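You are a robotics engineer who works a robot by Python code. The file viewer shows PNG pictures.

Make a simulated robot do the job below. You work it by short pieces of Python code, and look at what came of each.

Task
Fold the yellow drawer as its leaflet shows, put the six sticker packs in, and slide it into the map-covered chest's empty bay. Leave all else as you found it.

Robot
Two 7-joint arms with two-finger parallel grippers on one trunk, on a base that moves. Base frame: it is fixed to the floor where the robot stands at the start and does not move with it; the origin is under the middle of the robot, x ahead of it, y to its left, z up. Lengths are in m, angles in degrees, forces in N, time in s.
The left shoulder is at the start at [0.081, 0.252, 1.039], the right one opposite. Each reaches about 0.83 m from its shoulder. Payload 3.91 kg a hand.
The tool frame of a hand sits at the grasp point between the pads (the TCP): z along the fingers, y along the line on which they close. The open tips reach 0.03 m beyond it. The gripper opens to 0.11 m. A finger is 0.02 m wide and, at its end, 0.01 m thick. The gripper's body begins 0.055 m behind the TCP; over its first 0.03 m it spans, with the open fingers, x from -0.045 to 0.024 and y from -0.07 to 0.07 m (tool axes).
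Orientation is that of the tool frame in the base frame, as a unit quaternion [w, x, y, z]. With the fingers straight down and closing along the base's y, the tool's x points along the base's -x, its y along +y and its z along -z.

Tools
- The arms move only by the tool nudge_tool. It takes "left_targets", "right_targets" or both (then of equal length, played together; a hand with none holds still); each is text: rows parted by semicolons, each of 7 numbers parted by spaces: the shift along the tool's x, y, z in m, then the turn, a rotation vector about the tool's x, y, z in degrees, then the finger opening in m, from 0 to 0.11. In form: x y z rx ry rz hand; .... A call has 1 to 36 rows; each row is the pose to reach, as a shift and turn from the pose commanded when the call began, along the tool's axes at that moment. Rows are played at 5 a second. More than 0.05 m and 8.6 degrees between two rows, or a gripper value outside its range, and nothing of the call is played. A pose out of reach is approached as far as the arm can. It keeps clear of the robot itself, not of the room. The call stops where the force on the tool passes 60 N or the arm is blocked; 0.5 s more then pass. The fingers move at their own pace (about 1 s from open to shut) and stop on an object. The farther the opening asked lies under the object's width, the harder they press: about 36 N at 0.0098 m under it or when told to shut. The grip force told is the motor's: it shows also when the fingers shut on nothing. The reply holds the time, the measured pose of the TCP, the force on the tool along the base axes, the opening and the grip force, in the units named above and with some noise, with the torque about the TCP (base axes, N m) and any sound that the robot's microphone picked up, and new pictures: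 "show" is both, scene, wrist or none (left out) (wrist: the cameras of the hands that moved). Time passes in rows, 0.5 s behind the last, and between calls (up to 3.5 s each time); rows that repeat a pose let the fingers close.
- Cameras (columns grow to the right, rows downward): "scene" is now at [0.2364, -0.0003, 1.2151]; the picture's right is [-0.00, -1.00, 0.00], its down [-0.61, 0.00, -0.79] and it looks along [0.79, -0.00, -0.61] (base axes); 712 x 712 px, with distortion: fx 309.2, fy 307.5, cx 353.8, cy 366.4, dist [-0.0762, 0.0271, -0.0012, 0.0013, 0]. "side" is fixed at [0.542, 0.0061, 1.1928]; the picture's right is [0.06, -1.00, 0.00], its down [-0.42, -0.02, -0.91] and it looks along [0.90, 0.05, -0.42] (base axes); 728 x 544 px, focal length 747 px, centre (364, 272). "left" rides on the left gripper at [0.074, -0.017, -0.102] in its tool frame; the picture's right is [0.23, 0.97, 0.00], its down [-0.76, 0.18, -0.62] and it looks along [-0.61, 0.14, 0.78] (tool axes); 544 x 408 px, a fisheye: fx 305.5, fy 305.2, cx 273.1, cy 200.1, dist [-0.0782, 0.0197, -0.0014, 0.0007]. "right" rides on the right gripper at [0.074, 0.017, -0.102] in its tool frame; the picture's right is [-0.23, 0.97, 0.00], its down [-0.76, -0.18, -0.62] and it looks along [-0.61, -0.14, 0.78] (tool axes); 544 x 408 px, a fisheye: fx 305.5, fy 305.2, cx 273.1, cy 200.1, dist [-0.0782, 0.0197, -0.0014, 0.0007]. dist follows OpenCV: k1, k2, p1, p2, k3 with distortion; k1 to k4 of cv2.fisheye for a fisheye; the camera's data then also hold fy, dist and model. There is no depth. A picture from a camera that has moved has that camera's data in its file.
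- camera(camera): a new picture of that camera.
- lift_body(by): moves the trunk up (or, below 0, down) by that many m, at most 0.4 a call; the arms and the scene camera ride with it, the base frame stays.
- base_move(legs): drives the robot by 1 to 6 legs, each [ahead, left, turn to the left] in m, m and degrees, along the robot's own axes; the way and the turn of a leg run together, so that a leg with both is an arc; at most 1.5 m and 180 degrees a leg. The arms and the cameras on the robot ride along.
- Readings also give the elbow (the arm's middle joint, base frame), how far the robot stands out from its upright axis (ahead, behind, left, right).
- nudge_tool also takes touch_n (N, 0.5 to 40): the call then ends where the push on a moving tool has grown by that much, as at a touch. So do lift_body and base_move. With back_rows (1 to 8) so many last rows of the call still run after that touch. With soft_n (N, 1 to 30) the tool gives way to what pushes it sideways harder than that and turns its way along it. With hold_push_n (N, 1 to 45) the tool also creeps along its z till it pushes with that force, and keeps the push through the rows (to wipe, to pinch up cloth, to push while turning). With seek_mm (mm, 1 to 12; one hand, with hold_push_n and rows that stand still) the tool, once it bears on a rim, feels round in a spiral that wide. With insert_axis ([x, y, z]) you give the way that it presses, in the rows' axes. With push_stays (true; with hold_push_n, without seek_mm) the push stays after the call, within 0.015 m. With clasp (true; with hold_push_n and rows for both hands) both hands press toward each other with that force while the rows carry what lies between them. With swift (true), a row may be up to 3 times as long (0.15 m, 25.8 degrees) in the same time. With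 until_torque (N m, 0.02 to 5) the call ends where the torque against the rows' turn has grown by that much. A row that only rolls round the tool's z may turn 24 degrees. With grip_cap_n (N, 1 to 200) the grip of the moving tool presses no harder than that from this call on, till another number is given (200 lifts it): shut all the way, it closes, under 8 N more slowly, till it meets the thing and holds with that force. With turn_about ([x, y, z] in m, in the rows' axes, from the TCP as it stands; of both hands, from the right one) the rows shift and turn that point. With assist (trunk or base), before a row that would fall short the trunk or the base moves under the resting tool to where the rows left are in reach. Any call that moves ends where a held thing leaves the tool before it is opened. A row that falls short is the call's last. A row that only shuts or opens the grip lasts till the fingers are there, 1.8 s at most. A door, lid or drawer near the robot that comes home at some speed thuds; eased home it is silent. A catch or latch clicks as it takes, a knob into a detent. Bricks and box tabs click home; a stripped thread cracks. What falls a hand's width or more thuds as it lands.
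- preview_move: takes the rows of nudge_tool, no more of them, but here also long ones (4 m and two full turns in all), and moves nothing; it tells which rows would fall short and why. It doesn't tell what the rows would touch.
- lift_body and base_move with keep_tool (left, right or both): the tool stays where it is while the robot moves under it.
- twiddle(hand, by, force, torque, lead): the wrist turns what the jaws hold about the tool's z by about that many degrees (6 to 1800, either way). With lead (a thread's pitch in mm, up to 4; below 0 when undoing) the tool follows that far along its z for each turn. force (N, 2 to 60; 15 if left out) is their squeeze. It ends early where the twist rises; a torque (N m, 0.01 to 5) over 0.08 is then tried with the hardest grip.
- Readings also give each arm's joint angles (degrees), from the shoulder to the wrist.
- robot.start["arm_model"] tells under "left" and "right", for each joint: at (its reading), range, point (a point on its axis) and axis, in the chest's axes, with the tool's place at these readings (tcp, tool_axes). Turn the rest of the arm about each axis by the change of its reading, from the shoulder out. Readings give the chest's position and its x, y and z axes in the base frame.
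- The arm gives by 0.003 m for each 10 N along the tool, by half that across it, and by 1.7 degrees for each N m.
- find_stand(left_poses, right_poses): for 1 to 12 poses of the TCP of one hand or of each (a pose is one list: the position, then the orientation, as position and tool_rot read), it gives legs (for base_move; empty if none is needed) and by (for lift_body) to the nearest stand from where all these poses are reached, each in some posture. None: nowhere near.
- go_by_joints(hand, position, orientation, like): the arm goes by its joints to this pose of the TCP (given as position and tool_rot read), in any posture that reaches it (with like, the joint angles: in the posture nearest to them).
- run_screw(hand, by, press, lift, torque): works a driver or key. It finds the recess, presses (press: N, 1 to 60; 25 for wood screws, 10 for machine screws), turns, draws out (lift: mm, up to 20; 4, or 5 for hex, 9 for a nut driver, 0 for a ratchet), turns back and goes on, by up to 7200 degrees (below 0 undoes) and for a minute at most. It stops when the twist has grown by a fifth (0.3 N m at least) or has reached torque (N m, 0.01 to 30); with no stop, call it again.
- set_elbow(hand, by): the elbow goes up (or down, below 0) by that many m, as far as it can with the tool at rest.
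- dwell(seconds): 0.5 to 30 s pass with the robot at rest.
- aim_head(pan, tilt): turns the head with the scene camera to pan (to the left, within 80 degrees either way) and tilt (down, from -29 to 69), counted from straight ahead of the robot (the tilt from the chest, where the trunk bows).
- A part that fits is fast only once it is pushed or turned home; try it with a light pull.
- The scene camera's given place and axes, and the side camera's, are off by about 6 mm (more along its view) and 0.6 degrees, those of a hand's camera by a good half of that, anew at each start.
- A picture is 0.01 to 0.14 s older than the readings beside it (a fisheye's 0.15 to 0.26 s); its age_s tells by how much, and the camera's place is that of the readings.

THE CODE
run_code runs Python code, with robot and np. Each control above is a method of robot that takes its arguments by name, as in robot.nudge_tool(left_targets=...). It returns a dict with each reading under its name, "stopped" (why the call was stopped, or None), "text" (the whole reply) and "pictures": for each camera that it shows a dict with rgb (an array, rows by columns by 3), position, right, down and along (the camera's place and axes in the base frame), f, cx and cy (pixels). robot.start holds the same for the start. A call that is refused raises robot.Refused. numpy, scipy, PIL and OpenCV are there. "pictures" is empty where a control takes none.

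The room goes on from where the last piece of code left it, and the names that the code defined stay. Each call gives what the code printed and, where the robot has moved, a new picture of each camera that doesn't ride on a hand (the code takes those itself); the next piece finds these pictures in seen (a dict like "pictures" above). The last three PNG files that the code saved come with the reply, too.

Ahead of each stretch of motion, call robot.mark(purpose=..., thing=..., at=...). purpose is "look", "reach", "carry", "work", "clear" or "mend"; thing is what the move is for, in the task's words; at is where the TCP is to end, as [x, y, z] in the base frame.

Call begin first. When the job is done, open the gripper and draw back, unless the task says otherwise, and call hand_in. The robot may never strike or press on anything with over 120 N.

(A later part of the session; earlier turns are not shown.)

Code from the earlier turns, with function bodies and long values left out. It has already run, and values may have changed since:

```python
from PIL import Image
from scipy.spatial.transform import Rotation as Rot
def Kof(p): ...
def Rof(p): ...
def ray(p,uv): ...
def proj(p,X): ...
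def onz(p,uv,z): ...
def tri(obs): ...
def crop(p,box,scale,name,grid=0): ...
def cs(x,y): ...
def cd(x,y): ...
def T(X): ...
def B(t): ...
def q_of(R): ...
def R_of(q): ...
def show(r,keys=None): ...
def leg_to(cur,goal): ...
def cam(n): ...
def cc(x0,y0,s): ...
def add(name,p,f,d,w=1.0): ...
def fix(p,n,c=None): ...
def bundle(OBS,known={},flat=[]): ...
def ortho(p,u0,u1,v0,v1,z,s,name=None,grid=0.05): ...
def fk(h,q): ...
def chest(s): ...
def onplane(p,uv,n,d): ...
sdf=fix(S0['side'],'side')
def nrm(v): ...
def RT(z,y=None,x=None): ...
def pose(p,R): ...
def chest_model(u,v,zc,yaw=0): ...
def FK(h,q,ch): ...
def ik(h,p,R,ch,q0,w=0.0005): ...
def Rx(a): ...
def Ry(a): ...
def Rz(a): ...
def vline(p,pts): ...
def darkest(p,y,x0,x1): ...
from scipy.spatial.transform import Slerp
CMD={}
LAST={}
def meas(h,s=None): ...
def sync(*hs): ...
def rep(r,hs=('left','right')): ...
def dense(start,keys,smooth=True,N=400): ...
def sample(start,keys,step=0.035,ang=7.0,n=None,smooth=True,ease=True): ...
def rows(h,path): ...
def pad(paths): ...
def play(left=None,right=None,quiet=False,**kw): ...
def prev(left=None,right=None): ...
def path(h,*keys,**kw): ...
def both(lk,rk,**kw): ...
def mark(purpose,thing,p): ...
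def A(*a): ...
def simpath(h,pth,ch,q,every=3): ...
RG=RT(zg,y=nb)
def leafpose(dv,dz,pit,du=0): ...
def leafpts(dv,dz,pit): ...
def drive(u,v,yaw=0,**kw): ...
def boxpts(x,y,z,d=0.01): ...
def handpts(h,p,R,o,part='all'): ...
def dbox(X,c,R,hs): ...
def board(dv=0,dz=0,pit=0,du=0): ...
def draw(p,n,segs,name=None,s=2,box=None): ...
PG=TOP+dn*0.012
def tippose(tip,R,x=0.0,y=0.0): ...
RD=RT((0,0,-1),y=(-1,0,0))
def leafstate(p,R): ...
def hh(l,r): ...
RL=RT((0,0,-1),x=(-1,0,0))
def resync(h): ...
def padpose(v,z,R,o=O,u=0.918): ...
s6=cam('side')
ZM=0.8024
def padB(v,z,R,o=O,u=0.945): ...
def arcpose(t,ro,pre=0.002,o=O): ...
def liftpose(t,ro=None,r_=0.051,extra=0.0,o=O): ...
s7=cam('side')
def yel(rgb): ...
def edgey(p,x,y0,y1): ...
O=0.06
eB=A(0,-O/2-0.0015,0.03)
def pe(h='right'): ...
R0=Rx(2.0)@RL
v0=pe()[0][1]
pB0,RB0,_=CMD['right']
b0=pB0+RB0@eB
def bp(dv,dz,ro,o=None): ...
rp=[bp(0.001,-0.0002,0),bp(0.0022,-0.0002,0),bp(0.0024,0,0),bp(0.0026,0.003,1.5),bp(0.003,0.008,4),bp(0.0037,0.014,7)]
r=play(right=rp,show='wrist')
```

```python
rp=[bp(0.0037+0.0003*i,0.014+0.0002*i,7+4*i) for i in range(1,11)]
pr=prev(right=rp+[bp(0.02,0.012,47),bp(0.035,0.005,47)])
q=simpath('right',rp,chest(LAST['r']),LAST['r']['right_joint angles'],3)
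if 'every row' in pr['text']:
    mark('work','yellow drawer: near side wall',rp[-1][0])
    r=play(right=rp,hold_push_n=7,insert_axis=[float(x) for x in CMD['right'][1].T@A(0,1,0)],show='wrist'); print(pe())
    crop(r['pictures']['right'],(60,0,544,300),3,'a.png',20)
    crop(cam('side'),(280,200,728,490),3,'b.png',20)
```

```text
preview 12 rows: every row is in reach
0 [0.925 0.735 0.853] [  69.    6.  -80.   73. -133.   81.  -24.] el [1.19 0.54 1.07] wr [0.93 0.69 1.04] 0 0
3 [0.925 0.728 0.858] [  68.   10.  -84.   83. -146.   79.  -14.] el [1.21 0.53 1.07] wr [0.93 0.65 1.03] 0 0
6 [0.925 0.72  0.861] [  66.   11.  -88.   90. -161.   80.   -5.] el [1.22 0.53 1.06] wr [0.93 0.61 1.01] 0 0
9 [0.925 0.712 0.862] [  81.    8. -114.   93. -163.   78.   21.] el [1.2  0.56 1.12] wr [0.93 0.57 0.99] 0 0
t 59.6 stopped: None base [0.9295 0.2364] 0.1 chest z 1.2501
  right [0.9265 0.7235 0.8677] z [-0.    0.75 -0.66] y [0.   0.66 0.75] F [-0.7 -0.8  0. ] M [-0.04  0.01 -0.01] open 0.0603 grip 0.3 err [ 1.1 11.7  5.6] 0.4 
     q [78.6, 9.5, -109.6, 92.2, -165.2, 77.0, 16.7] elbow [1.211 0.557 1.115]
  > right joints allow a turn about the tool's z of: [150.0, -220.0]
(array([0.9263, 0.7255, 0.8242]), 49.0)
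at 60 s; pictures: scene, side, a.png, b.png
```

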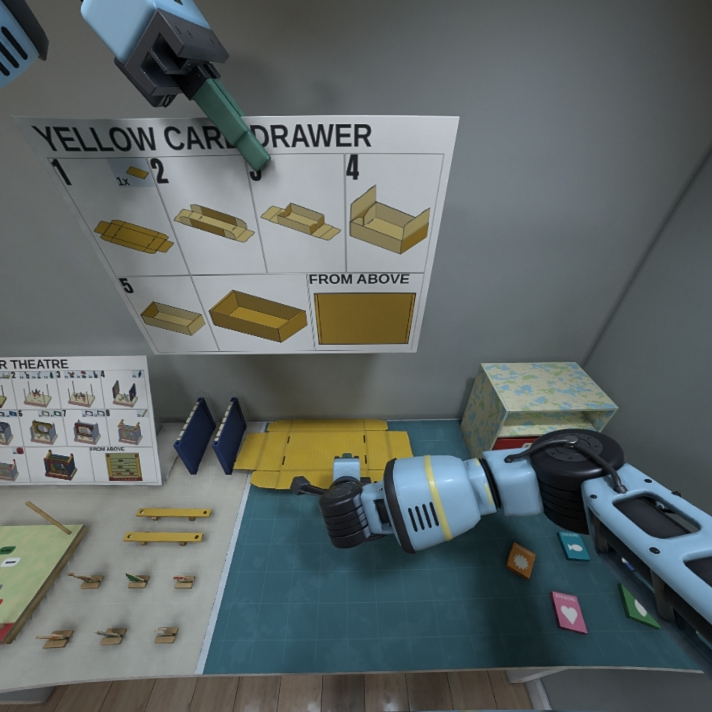

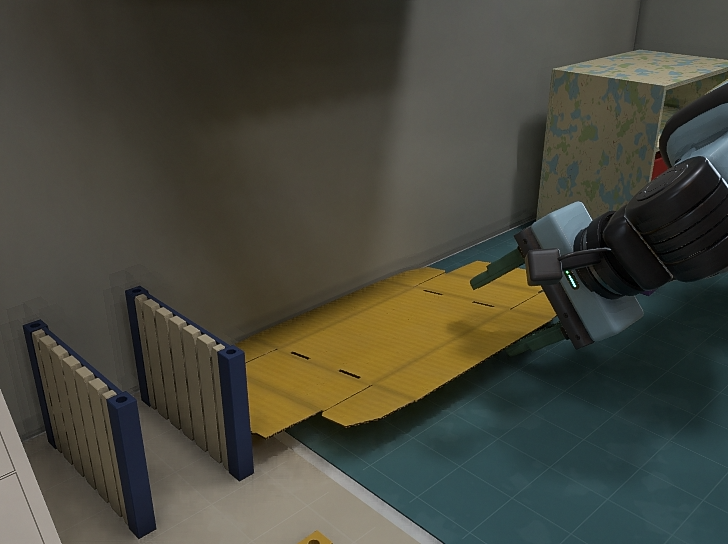

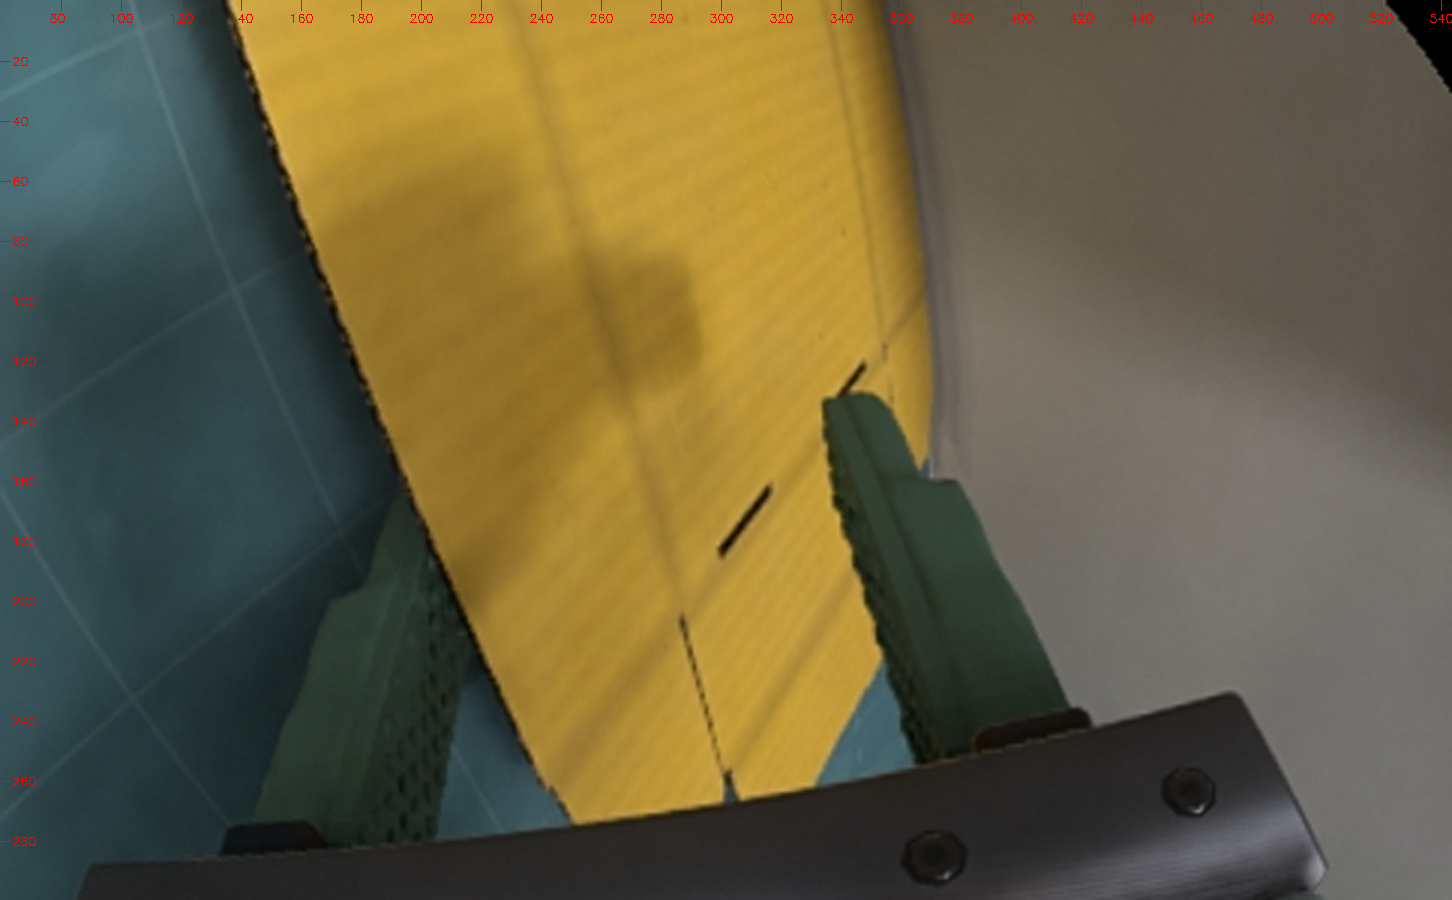

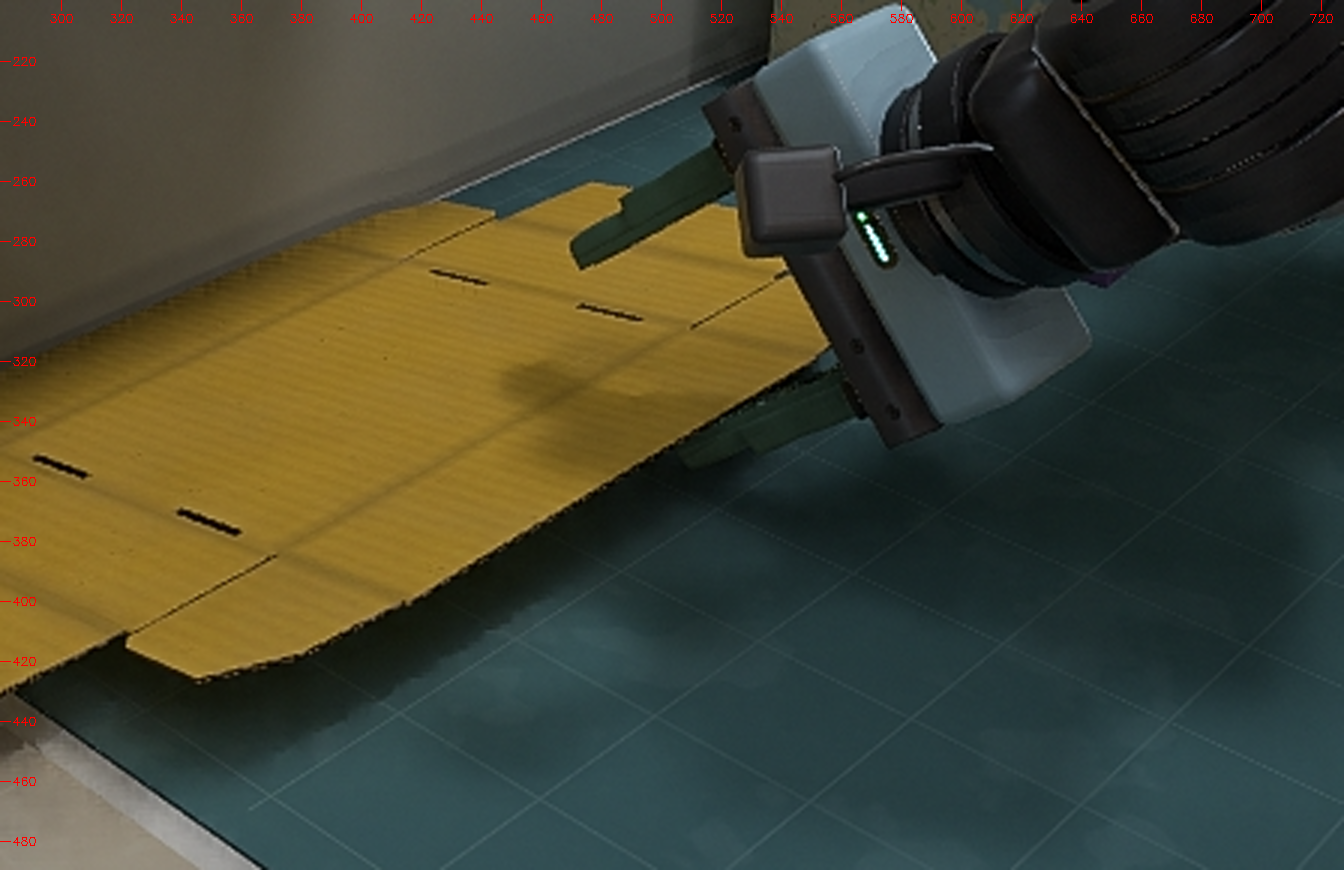

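```python
sync('right'); p0,R0,_=CMD['right']; yv,zv=R0[:,1],R0[:,2]
e=onplane(sdf,(417.3,400.3),(1,0,0),0.775); print('edge',e,'depth',(pe()[0]-e)@zv,'off',(pe()[0]-e)@yv)
dep=0.036-(pe()[0]-e)@zv
rp=[[p0+zv*dep*0.5,R0,0.06],[p0+zv*dep,R0,0.054]]
for o,s in((0.042,0.002),(0.03,0.007),(0.018,0.013),(0.007,0.019),(0.0,0.024),(0.0,0.024)): rp.append([p0+zv*dep-yv*s,R0,o])
print([ (p+R@A(0,-o/2-0.011,0.03))[2].round(4) for p,R,o in rp])
mark('work','yellow drawer: near side wall',rp[-1][0])
r=play(right=rp,show='wrist')
crop(r['pictures']['right'],(60,0,544,300),3,'a.png',20)
crop(cam('side'),(230,200,728,490),3,'b.png',20)
```

```text
edge [0.775  0.7053 0.8411] depth 0.02556030795556512 off 0.0005929307229925216
[np.float64(0.8137), np.float64(0.8125), np.float64(0.8155), np.float64(0.8163), np.float64(0.8163), np.float64(0.8159), np.float64(0.8148), np.float64(0.8148)]
t 61.3 stopped: None base [0.9295 0.2364] 0.1 chest z 1.2502
  right [0.9256 0.7163 0.8424] z [-0.    0.75 -0.66] y [-0.    0.66  0.75] F [ 0.2  0.4 -0.3] M [ 0.15 -0.01  0.  ] open 0.0012 grip 24.8 err [-0.8  0.7 -0.3] 0.1 
     q [79.9, 6.9, -115.9, 89.7, -164.5, 74.9, 22.6] elbow [1.196 0.559 1.117]
  > right joints allow a turn about the tool's z of: [150.0, -220.0]
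at 61 s; pictures: scene, side, a.png, b.png
```

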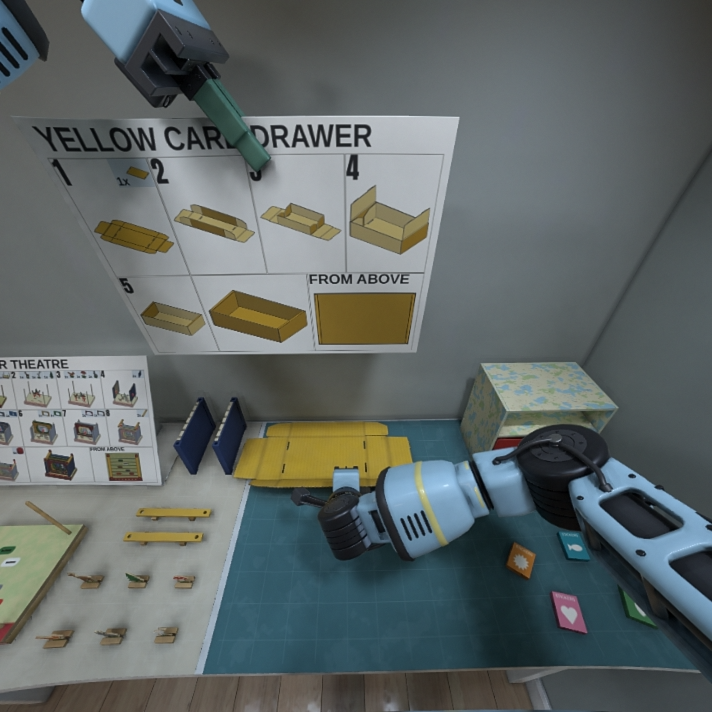

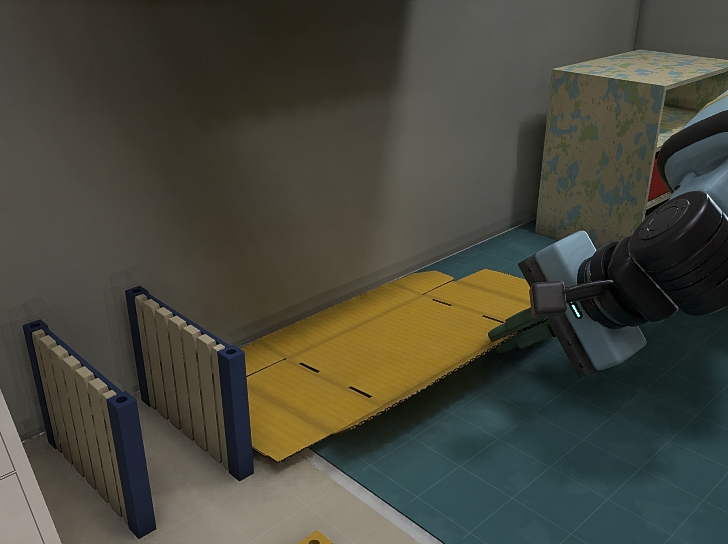

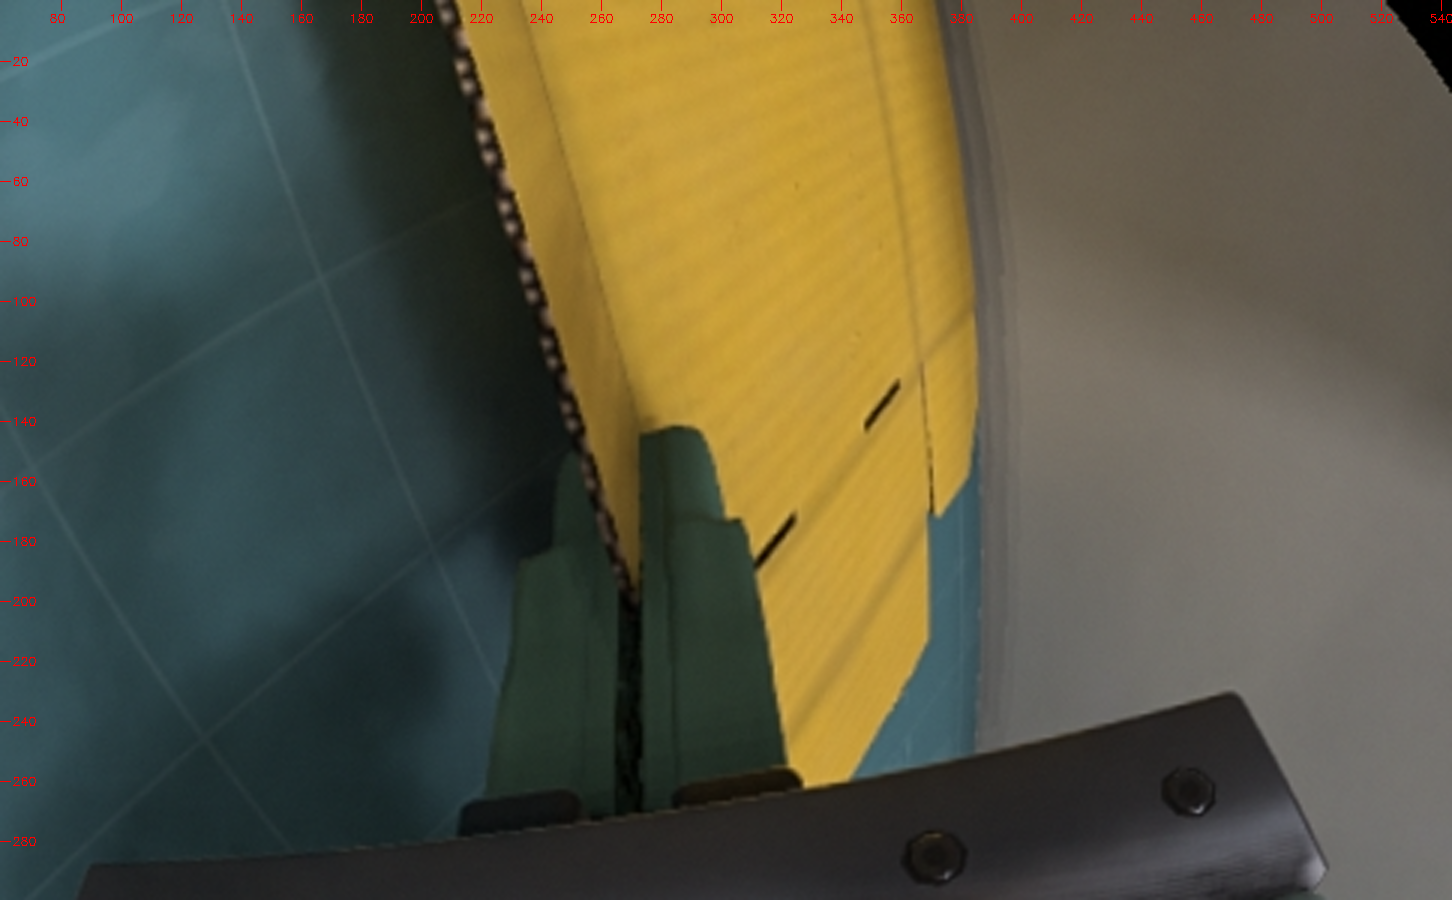

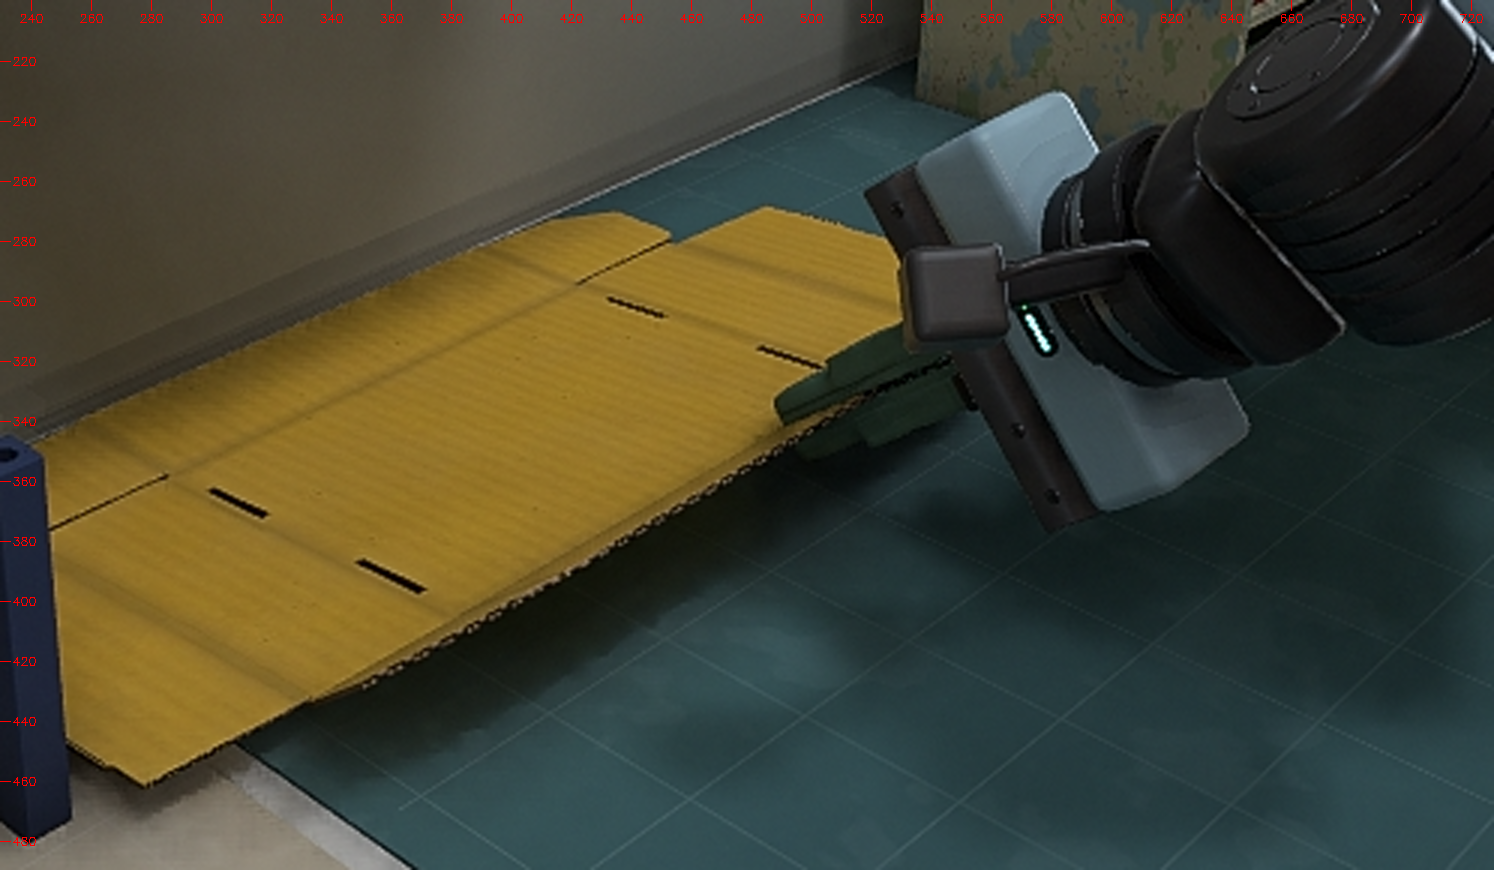

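```python
s8=cam('side'); h8=cam('right')
def line2d(obs,ax=(1,2)):
    Am=np.zeros((2,2)); b=np.zeros(2)
    for p,uv in obs:
        o=T(p['position'])[list(ax)]; d=nrm(T(ray(p,uv))[list(ax)]); M=np.eye(2)-np.outer(d,d); Am+=M; b+=M@o
    return np.linalg.solve(Am,b)
hf=fix(h8,'right'); f1=cc(60,0,3); f2=cc(230,200,3)
ed=line2d([(hf,f1(531,300)),(hf,f1(447,8)),(sdf,f2(510,607)),(sdf,f2(700,492))])
p,R=meas('right'); print('edge',ed,R.T@(A(p[0],*ed)-p))
for nm,a,b in(('slotRnear',(773,549),(790,357)),('slotRfar',(882,405),(637,307)),('slitfar',(922,363),(577,284))):
    X,e=tri([(hf,f1(*a)),(sdf,f2(*b))]); print(nm,T(X),e)
for z in(0.812,0.816,0.82): print(T(onz(hf,f1(586,210),z)),T(onz(hf,f1(530,20),z)))
```

```text
edge [0.7146 0.8408] [ 0.     -0.0023 -0.0003]
slotRnear [0.9648 0.772  0.8189] [1.3475592227153925, 0.8290446878673116]
slotRfar [0.9682 0.8434 0.8086] [0.8589611453353149, 0.664238901409111]
slitfar [0.9697 0.8746 0.8062] [0.8626427143224851, 0.7153974315716684]
[0.8832 0.7526 0.812 ] [0.8484 0.7522 0.812 ]
[0.882  0.7489 0.816 ] [0.8484 0.7485 0.816 ]
[0.8808 0.7453 0.82  ] [0.8485 0.7449 0.82  ]
at 61 s; pictures: none, as the robot has not moved
```

```python
sync('right'); CR=A(0,0.001,0.0485)
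def wallpose(u,v,z,ang): R=Rx(90-ang)@RL; return [A(u,v,z)-R@CR,R,0.0]
p,R=meas('right'); print(p+R@CR)
rp=path('right',wallpose(0.94,0.70,0.810,55),wallpose(0.965,0.58,0.808,85),wallpose(0.985,0.455,0.807,112),step=0.022,ang=5)
pr=prev(right=rp)
mark('carry','yellow drawer blank',rp[-1][0])
r=play(right=rp+[rp[-1]]*1,show='wrist'); M112=T(r['right_ft_torque'])
crop(r['pictures']['right'],(0,0,544,408),2,'a.png',20)
```

```text
[0.9255 0.7536 0.8113]
preview 16 rows: every row is in reach
t 64.8 stopped: None base [0.9295 0.2364] 0.1 chest z 1.2503
  right [0.9835 0.4711 0.8513] z [-0.   -0.37 -0.93] y [-0.    0.93 -0.37] F [0.8 1.1 0.1] M [ 0.07  0.05 -0.04] open 0.0012 grip 25.5 err [-1.5 -1.1 -1. ] 0.2 
     q [76.8, 22.2, -104.7, 110.9, -97.6, 76.2, -0.2] elbow [1.284 0.542 1.112]
  > right joints allow a turn about the tool's z of: [170.0, -170.0]
at 65 s; pictures: scene, side, a.png
```

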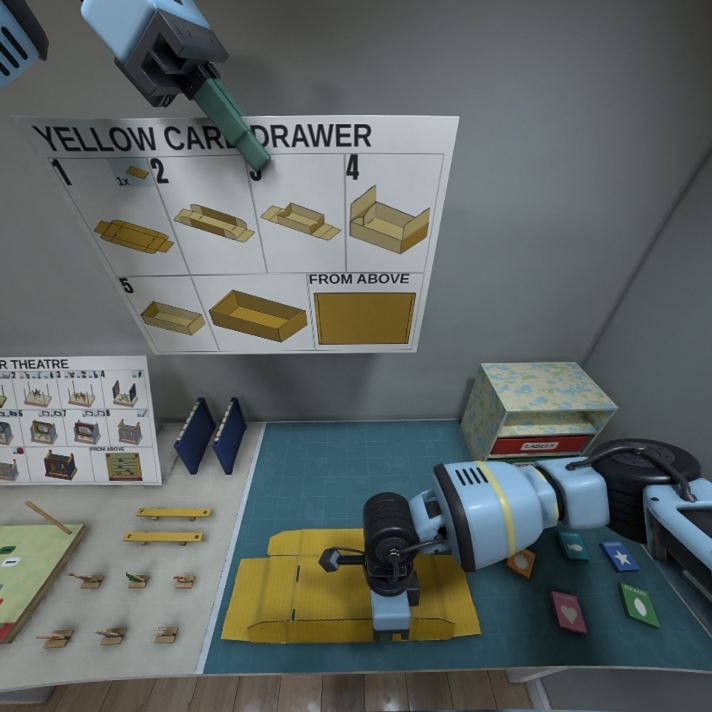

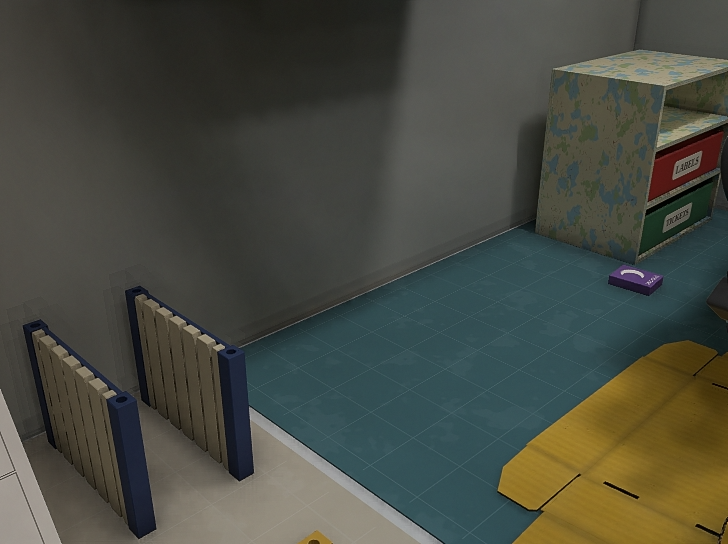

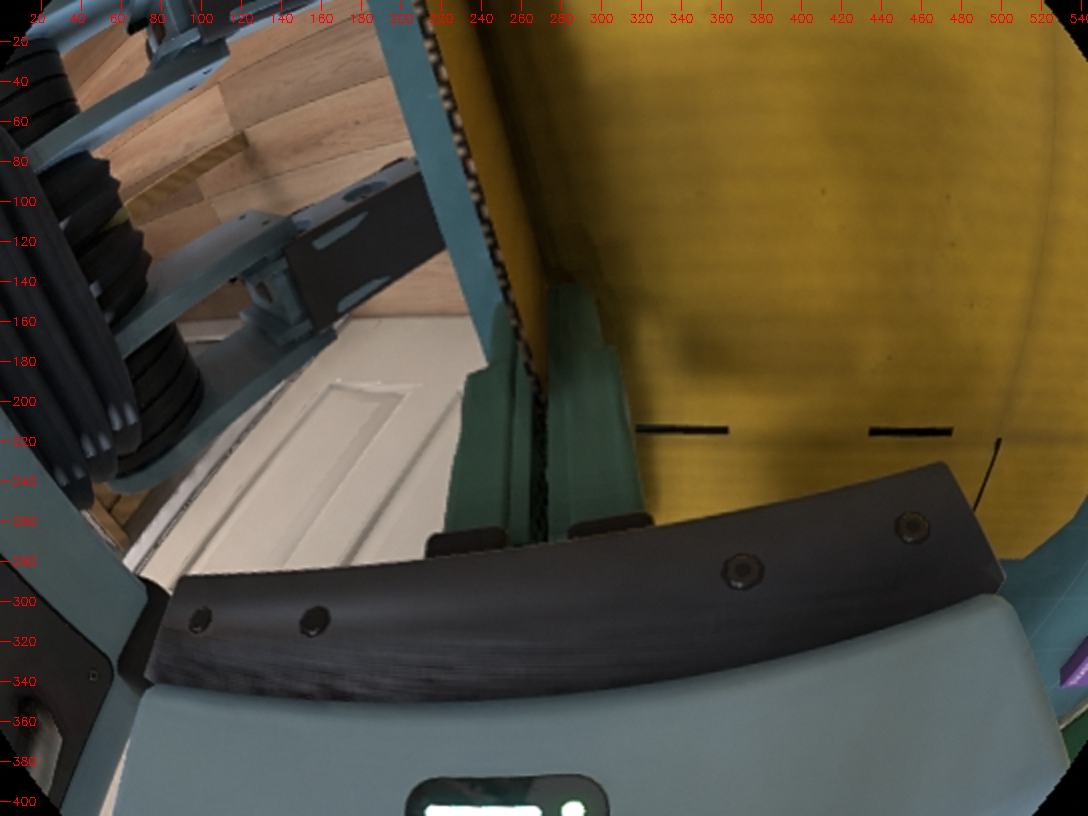

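```python
S9=dict(seen)
def leafcorners(p,R):
    c,M,hs=leafstate(p,R); return [c+M@A(a*0.21,0.002,b*0.152) for a,b in((-1,-1),(1,-1),(1,1),(-1,1),(-1,-1))]
draw(S9['scene'],'scene',[leafcorners(*meas('left'))],'a.png',3,(0,90,480,380))
a=ortho(fix(S9['side'],'side'),0.7,1.25,0.52,0.78,0.8037,2000); b=ortho(fix(S9['scene'],'scene'),0.7,1.25,0.40,0.78,0.8037,2000)
Image.fromarray(np.vstack([a,b])).save('b.png')
park=(0.168,0.0,0,-0.04)
lp=path('left',(*leafpose(0.125,0.2,26,-0.06),0),(*leafpose(0.15,0.075,14,-0.045),0),(*leafpose(park[0],0.012,0,park[3]),0),step=0.024,ang=3.5)
for k in lp[::2]+[lp[-1]]:
    M=k[1]@RG.T; print([(k[0]+M@(x-PG)).round(3) for x in(A(.935,.484,.802),A(.935,.680,.802))])
prev(left=lp); q=simpath('left',lp,chest(LAST['r']),LAST['r']['left_joint angles'],6)
```

```text
[array([0.838, 0.757, 1.139]), array([0.838, 0.917, 1.253])]
[array([0.849, 0.752, 1.094]), array([0.849, 0.917, 1.2  ])]
[array([0.859, 0.748, 1.048]), array([0.859, 0.917, 1.148])]
[array([0.868, 0.744, 1.003]), array([0.868, 0.916, 1.096])]
[array([0.875, 0.739, 0.959]), array([0.875, 0.916, 1.044])]
[array([0.882, 0.725, 0.915]), array([0.882, 0.908, 0.987])]
[array([0.887, 0.712, 0.874]), array([0.887, 0.899, 0.932])]
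[array([0.891, 0.694, 0.84 ]), array([0.891, 0.886, 0.88 ])]
[array([0.894, 0.669, 0.822]), array([0.894, 0.864, 0.839])]
[array([0.895, 0.652, 0.814]), array([0.895, 0.848, 0.814])]
[array([0.895, 0.652, 0.814]), array([0.895, 0.848, 0.814])]
preview 19 rows: every row is in reach
0 [0.838 0.731 1.431] [126.  23. -67.  63. 118. -98. 144.] el [0.57 0.54 1.39] wr [0.73 0.72 1.59] 0 0
6 [0.868 0.755 1.296] [112.  25. -71.  73. 116. -88. 146.] el [0.56 0.56 1.32] wr [0.76 0.76 1.45] 0 0
12 [0.887 0.779 1.159] [100.  20. -76.  65. 116. -85. 140.] el [0.59 0.58 1.25] wr [0.78 0.81 1.31] 0 0
18 [0.895 0.8   1.067] [ 94.   4. -78.  29. 120. -97. 127.] el [0.69 0.59 1.21] wr [0.79 0.88 1.2 ] 0 0
at 65 s; pictures: scene, side, a.png, b.png
```

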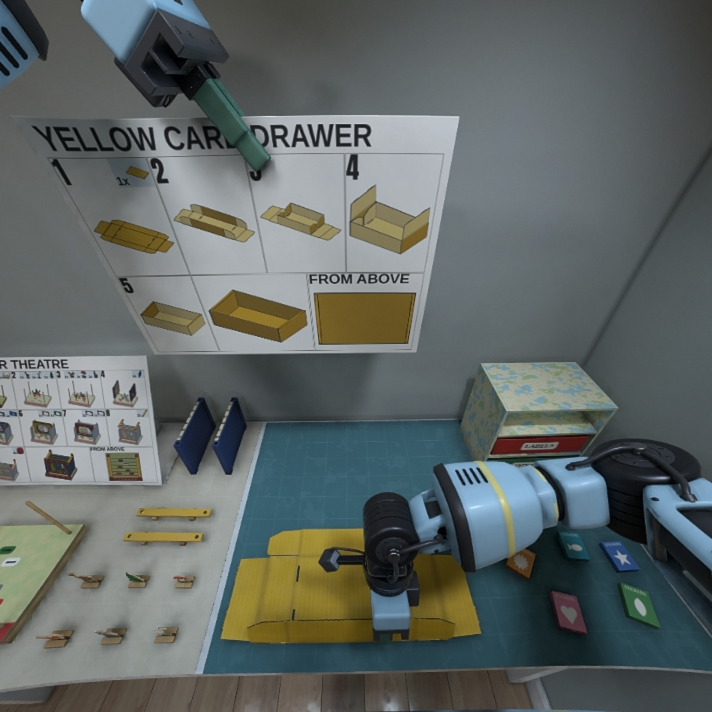

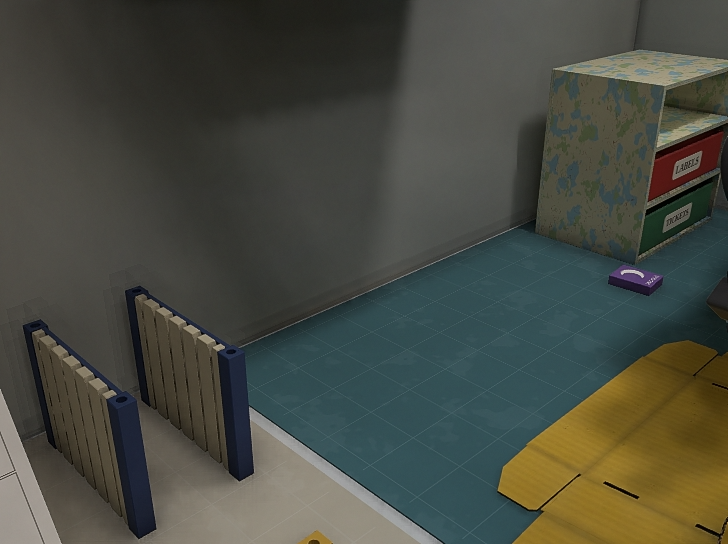

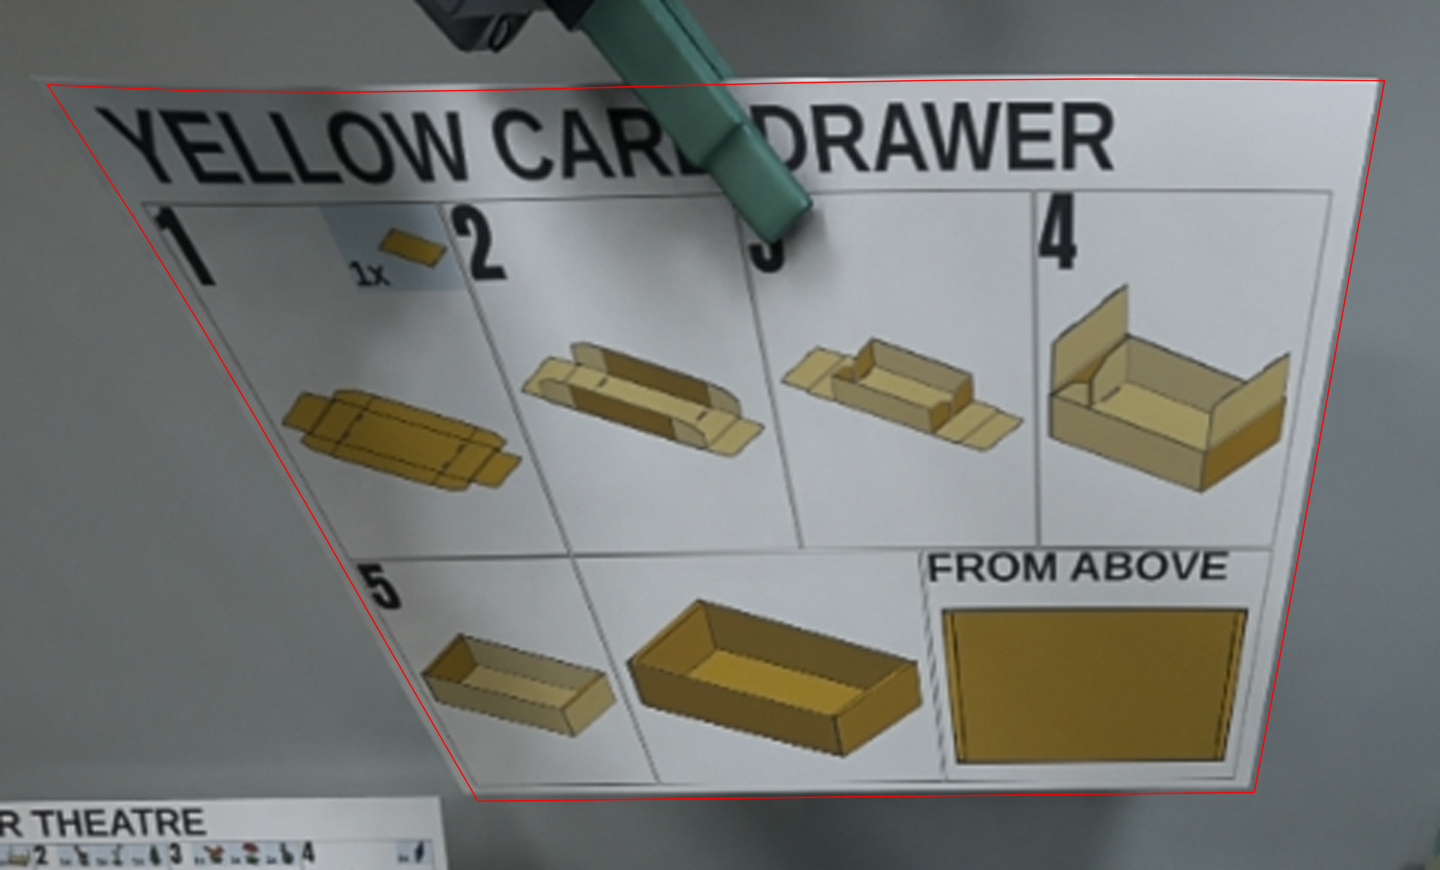

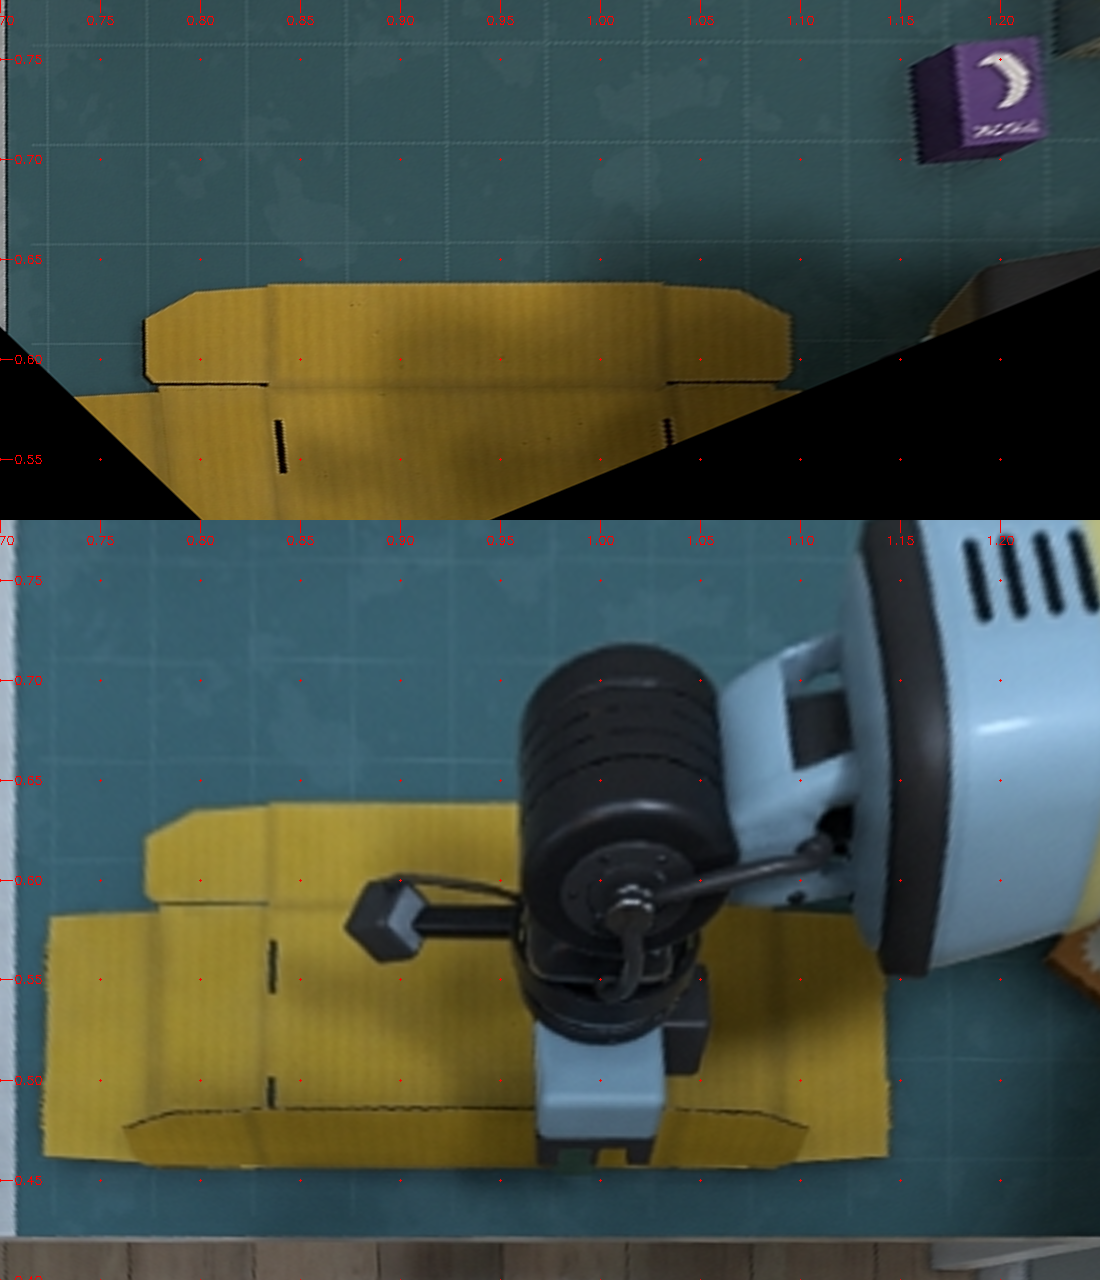

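```python
park=(0.163,0.0,0,-0.04); sync('left')
lp=path('left',(*leafpose(0.125,0.2,26,-0.06),0),(*leafpose(0.15,0.075,14,-0.045),0),(*leafpose(park[0],0.009,0,park[3]),0),step=0.024,ang=3.5)
mark('carry','leaflet',leafpose(*park)[0])
r=play(left=lp)
r=play(left=path('left',(*leafpose(park[0],-0.004,0,park[3]),0),step=0.003,ease=False),touch_n=2.5)
PARK=meas('left'); print(PARK[0]-PG)
```

```text
t 69.0 stopped: None base [0.9296 0.2364] 0.1 chest z 1.2514
  left [0.8949 0.7952 1.0641] z [ 0.58 -0.4  -0.71] y [ 0.   -0.87  0.49] F [ 0.2 -0.2 -2.9] M [0.13 0.   0.02] open 0.0029 grip 35.7 err [-0.1  0.2  0.4] 0.4 
     q [92.3, 6.3, -76.6, 34.5, 119.4, -95.7, 129.1] elbow [0.672 0.585 1.206]
  > left joints allow a turn about the tool's z of: [300.0, -40.0]
t 70.5 stopped: stopped in row 5 (left hand): the force on the tool changed by as much as was asked; the commanded pose now lies on the row's line, as far along as the tool got base [0.9296 0.2364] 0.1 chest z 1.2514
  left [0.8946 0.7944 1.0533] z [ 0.58 -0.41 -0.71] y [-0.   -0.87  0.5 ] F [-0.7 -0.5 -3.3] M [ 0.14 -0.11 -0.02] open 0.0029 grip 35.7 err [-0.4 -0.6  2.6] 0.3 
     q [91.6, 5.3, -76.5, 32.0, 119.0, -96.1, 127.5] elbow [0.68  0.582 1.202]
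  > left joints allow a turn about the tool's z of: [300.0, -40.0]
  > stopped in row 5 (left hand): the force on the tool changed by as much as was asked; the commanded pose now lies on the row's line, as far along as the tool got
[-0.0404  0.1624 -0.0014]
at 70 s; pictures: scene, side
```

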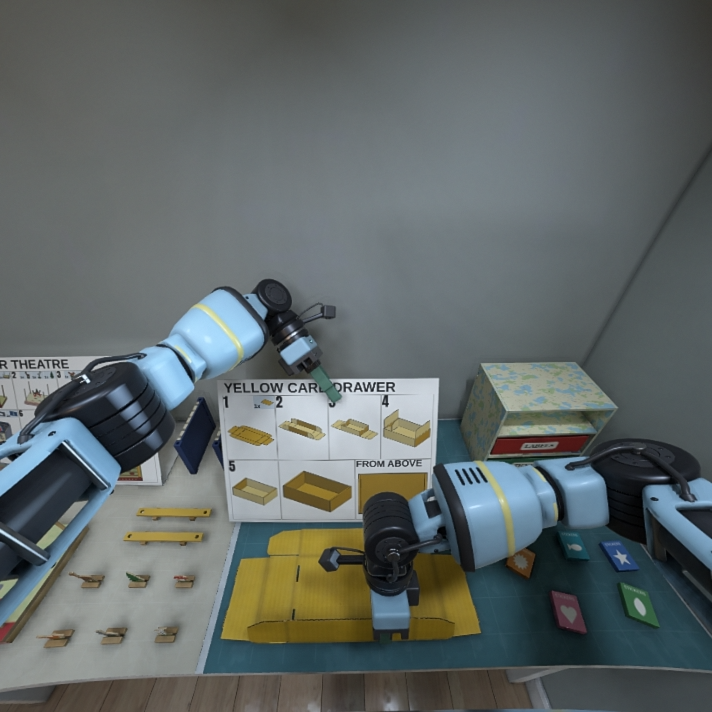

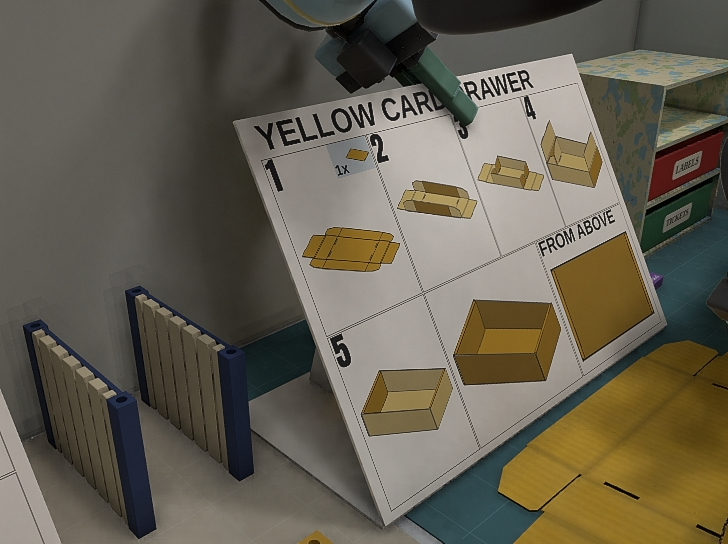

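```python
sync('left'); p0,R0,_=CMD['left']
R1=Slerp([0,1],Rot.from_matrix([R0,RD]))(0.15).as_matrix()
lp=[[p0,R0,0.03],[p0+A(0,0,0.004),R0,0.06]]+sample([p0+A(0,0,0.004),R0,0.06],[(p0+A(-0.02,0.003,0.058),R0,0.07),(p0+A(-0.07,-0.05,0.10),Slerp([0,1],Rot.from_matrix([R0,RD]))(0.4).as_matrix(),0.08),(A(0.74,0.64,1.14),Rx(10)@RD,0.085),(A(0.68,0.56,1.08),Rx(25)@Rz(-65)@RD,0.085)],step=0.03,ang=8)
bd=leafstate(p0,R0); print([round(dbox(handpts('left',*k),*bd),3) for k in lp]); print(max(handpts('left',*k)[:,1].max() for k in lp), handpts('left',*lp[0])[:,1].max())
pr=prev(left=lp); q=simpath('left',lp,chest(LAST['r']),LAST['r']['left_joint angles'],4)
```

```text
[0.008, 0.011, 0.021, 0.01, 0.017, 0.027, 0.033, 0.04, 0.047, 0.053, 0.06, 0.069, 0.079, 0.09, 0.102, 0.114, 0.126, 0.138, 0.149, 0.151, 0.153, 0.155, 0.156, 0.157, 0.158, 0.16, 0.161, 0.162]
0.9588481040256872 0.9561564792032566
preview 28 rows: left hand would fall short: row 26, 27, 28 (row 26: joint 4 at its end (1 is at the shoulder); short by 0.008 m and 4.0 degrees; the last pose is in reach with the trunk moved by -0.2 m; with assist the robot looks for a place from which the rows are in reach)
0 [0.895 0.794 1.053] [ 91.   6. -76.  33. 119. -96. 128.] el [0.67 0.58 1.2 ] wr [0.78 0.87 1.19] 0 0
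4 [0.868 0.796 1.119] [  97.    8.  -75.   35.  120. -102.  128.] el [0.66 0.59 1.24] wr [0.76 0.88 1.26] 0 0
8 [0.833 0.755 1.152] [ 101.   17.  -76.   56.  115. -108.  111.] el [0.61 0.58 1.26] wr [0.77 0.84 1.31] 0 0
12 [0.795 0.709 1.151] [ 102.   28.  -77.   83.  106. -106.   96.] el [0.55 0.56 1.26] wr [0.77 0.76 1.33] 0 0
16 [0.756 0.661 1.144] [ 102.   41.  -76.  110.   94. -102.   82.] el [0.48 0.53 1.26] wr [0.75 0.66 1.33] 0 0
20 [0.723 0.619 1.132] [101.  51. -77. 129.  85. -99.  61.] el [0.44 0.49 1.26] wr [0.73 0.57 1.32] 0 0
24 [0.695 0.581 1.103] [ 99.  61. -80. 143.  75. -94.  34.] el [0.4  0.44 1.25] wr [0.7  0.51 1.28] 0 0
25 [0.689 0.572 1.094] [101.  63. -85. 143.  74. -91.  26.] el [0.4  0.43 1.25] wr [0.69 0.51 1.27] 8 2
26 [0.683 0.564 1.084] [106.  65. -92. 143.  74. -86.  17.] el [0.39 0.42 1.26] wr [0.68 0.51 1.26] 16 4
27 [0.68 0.56 1.08] [ 112.   65. -100.  143.   74.  -82.   14.] el [0.39 0.42 1.28] wr [0.68 0.51 1.26] 20 5
at 70 s; pictures: scene, side
```

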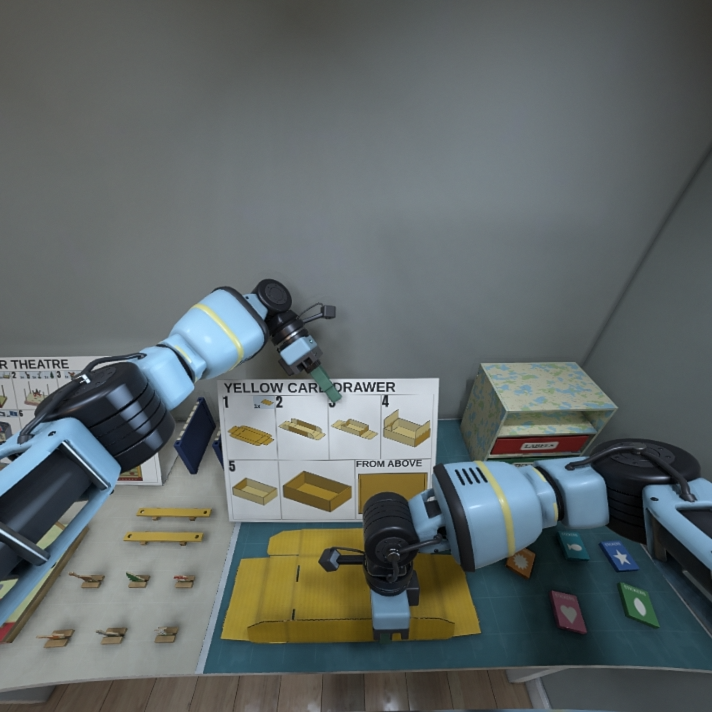

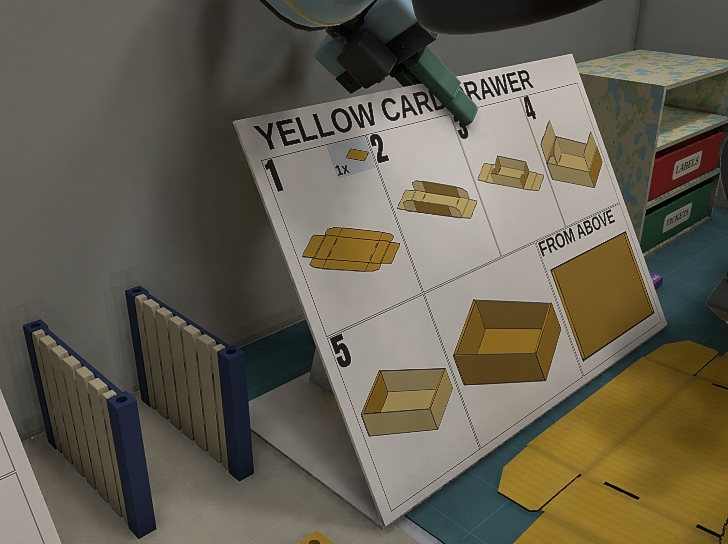

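```python
lp=[[p0,R0,0.04],[p0+A(0,-0.001,0.003),R0,0.075]]+sample([p0+A(0,-0.001,0.003),R0,0.075],[(p0+A(-0.015,-0.002,0.058),R0,0.08),(p0+A(-0.06,-0.04,0.095),Slerp([0,1],Rot.from_matrix([R0,RD]))(0.4).as_matrix(),0.085),(A(0.76,0.68,1.13),Rx(5)@RD,0.085),(A(0.70,0.65,1.07),Rx(10)@Rz(-70)@RD,0.085)],step=0.03,ang=8)
print([round(dbox(handpts('left',*k),*bd),3) for k in lp]); pr=prev(left=lp)
assert 'every row' in pr['text']
mark('clear','leaflet',lp[-1][0])
r=play(left=lp)
mark('carry','yellow drawer blank',meas('right')[0])
r=drive(0.93,0.05,keep_tool='right')
```

```text
[0.008, 0.009, 0.023, 0.012, 0.015, 0.023, 0.03, 0.035, 0.04, 0.044, 0.049, 0.055, 0.063, 0.071, 0.081, 0.091, 0.1, 0.107, 0.109, 0.105, 0.101, 0.097, 0.093, 0.088, 0.084, 0.079, 0.074, 0.072]
preview 28 rows: every row is in reach
t 76.8 stopped: None base [0.9296 0.2364] 0.1 chest z 1.251
  left [0.7009 0.6493 1.0732] z [-0.01  0.17 -0.98] y [-0.34  0.93  0.17] F [ 0.4 -0.  -0.6] M [0.05 0.02 0.01] open 0.0848 grip 0.2 err [ 0.9 -0.7  3.2] 0.3 
     q [98.1, 53.8, -84.5, 122.0, 81.0, -90.2, -2.3] elbow [0.428 0.474 1.239]
  > left joints allow a turn about the tool's z of: [170.0, -170.0]
t 81.0 stopped: None base [0.9324 0.0491] 0.1 chest z 1.2499
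  left [0.6995 0.4604 1.0718] z [-0.01  0.17 -0.98] y [-0.34  0.93  0.16] F [-0.3  0.2 -0.2] M [0.04 0.05 0.01] open 0.0848 grip 0.1 err [0. 0. 0.] 0.0 
     q [98.1, 53.8, -84.5, 122.0, 81.0, -90.2, -2.2] elbow [0.426 0.285 1.24 ]
  right [0.9828 0.4699 0.8517] z [-0.   -0.37 -0.93] y [ 0.    0.93 -0.37] F [ 0.1  0.1 -0.3] M [ 0.07 -0.02 -0.04] open 0.0012 grip 25.5 err [0. 0. 0.] 0.0 
     q [80.4, 12.1, -97.6, 69.6, -86.1, 83.6, -33.0] elbow [1.222 0.375 1.126]
at 81 s; pictures: scene, side
```

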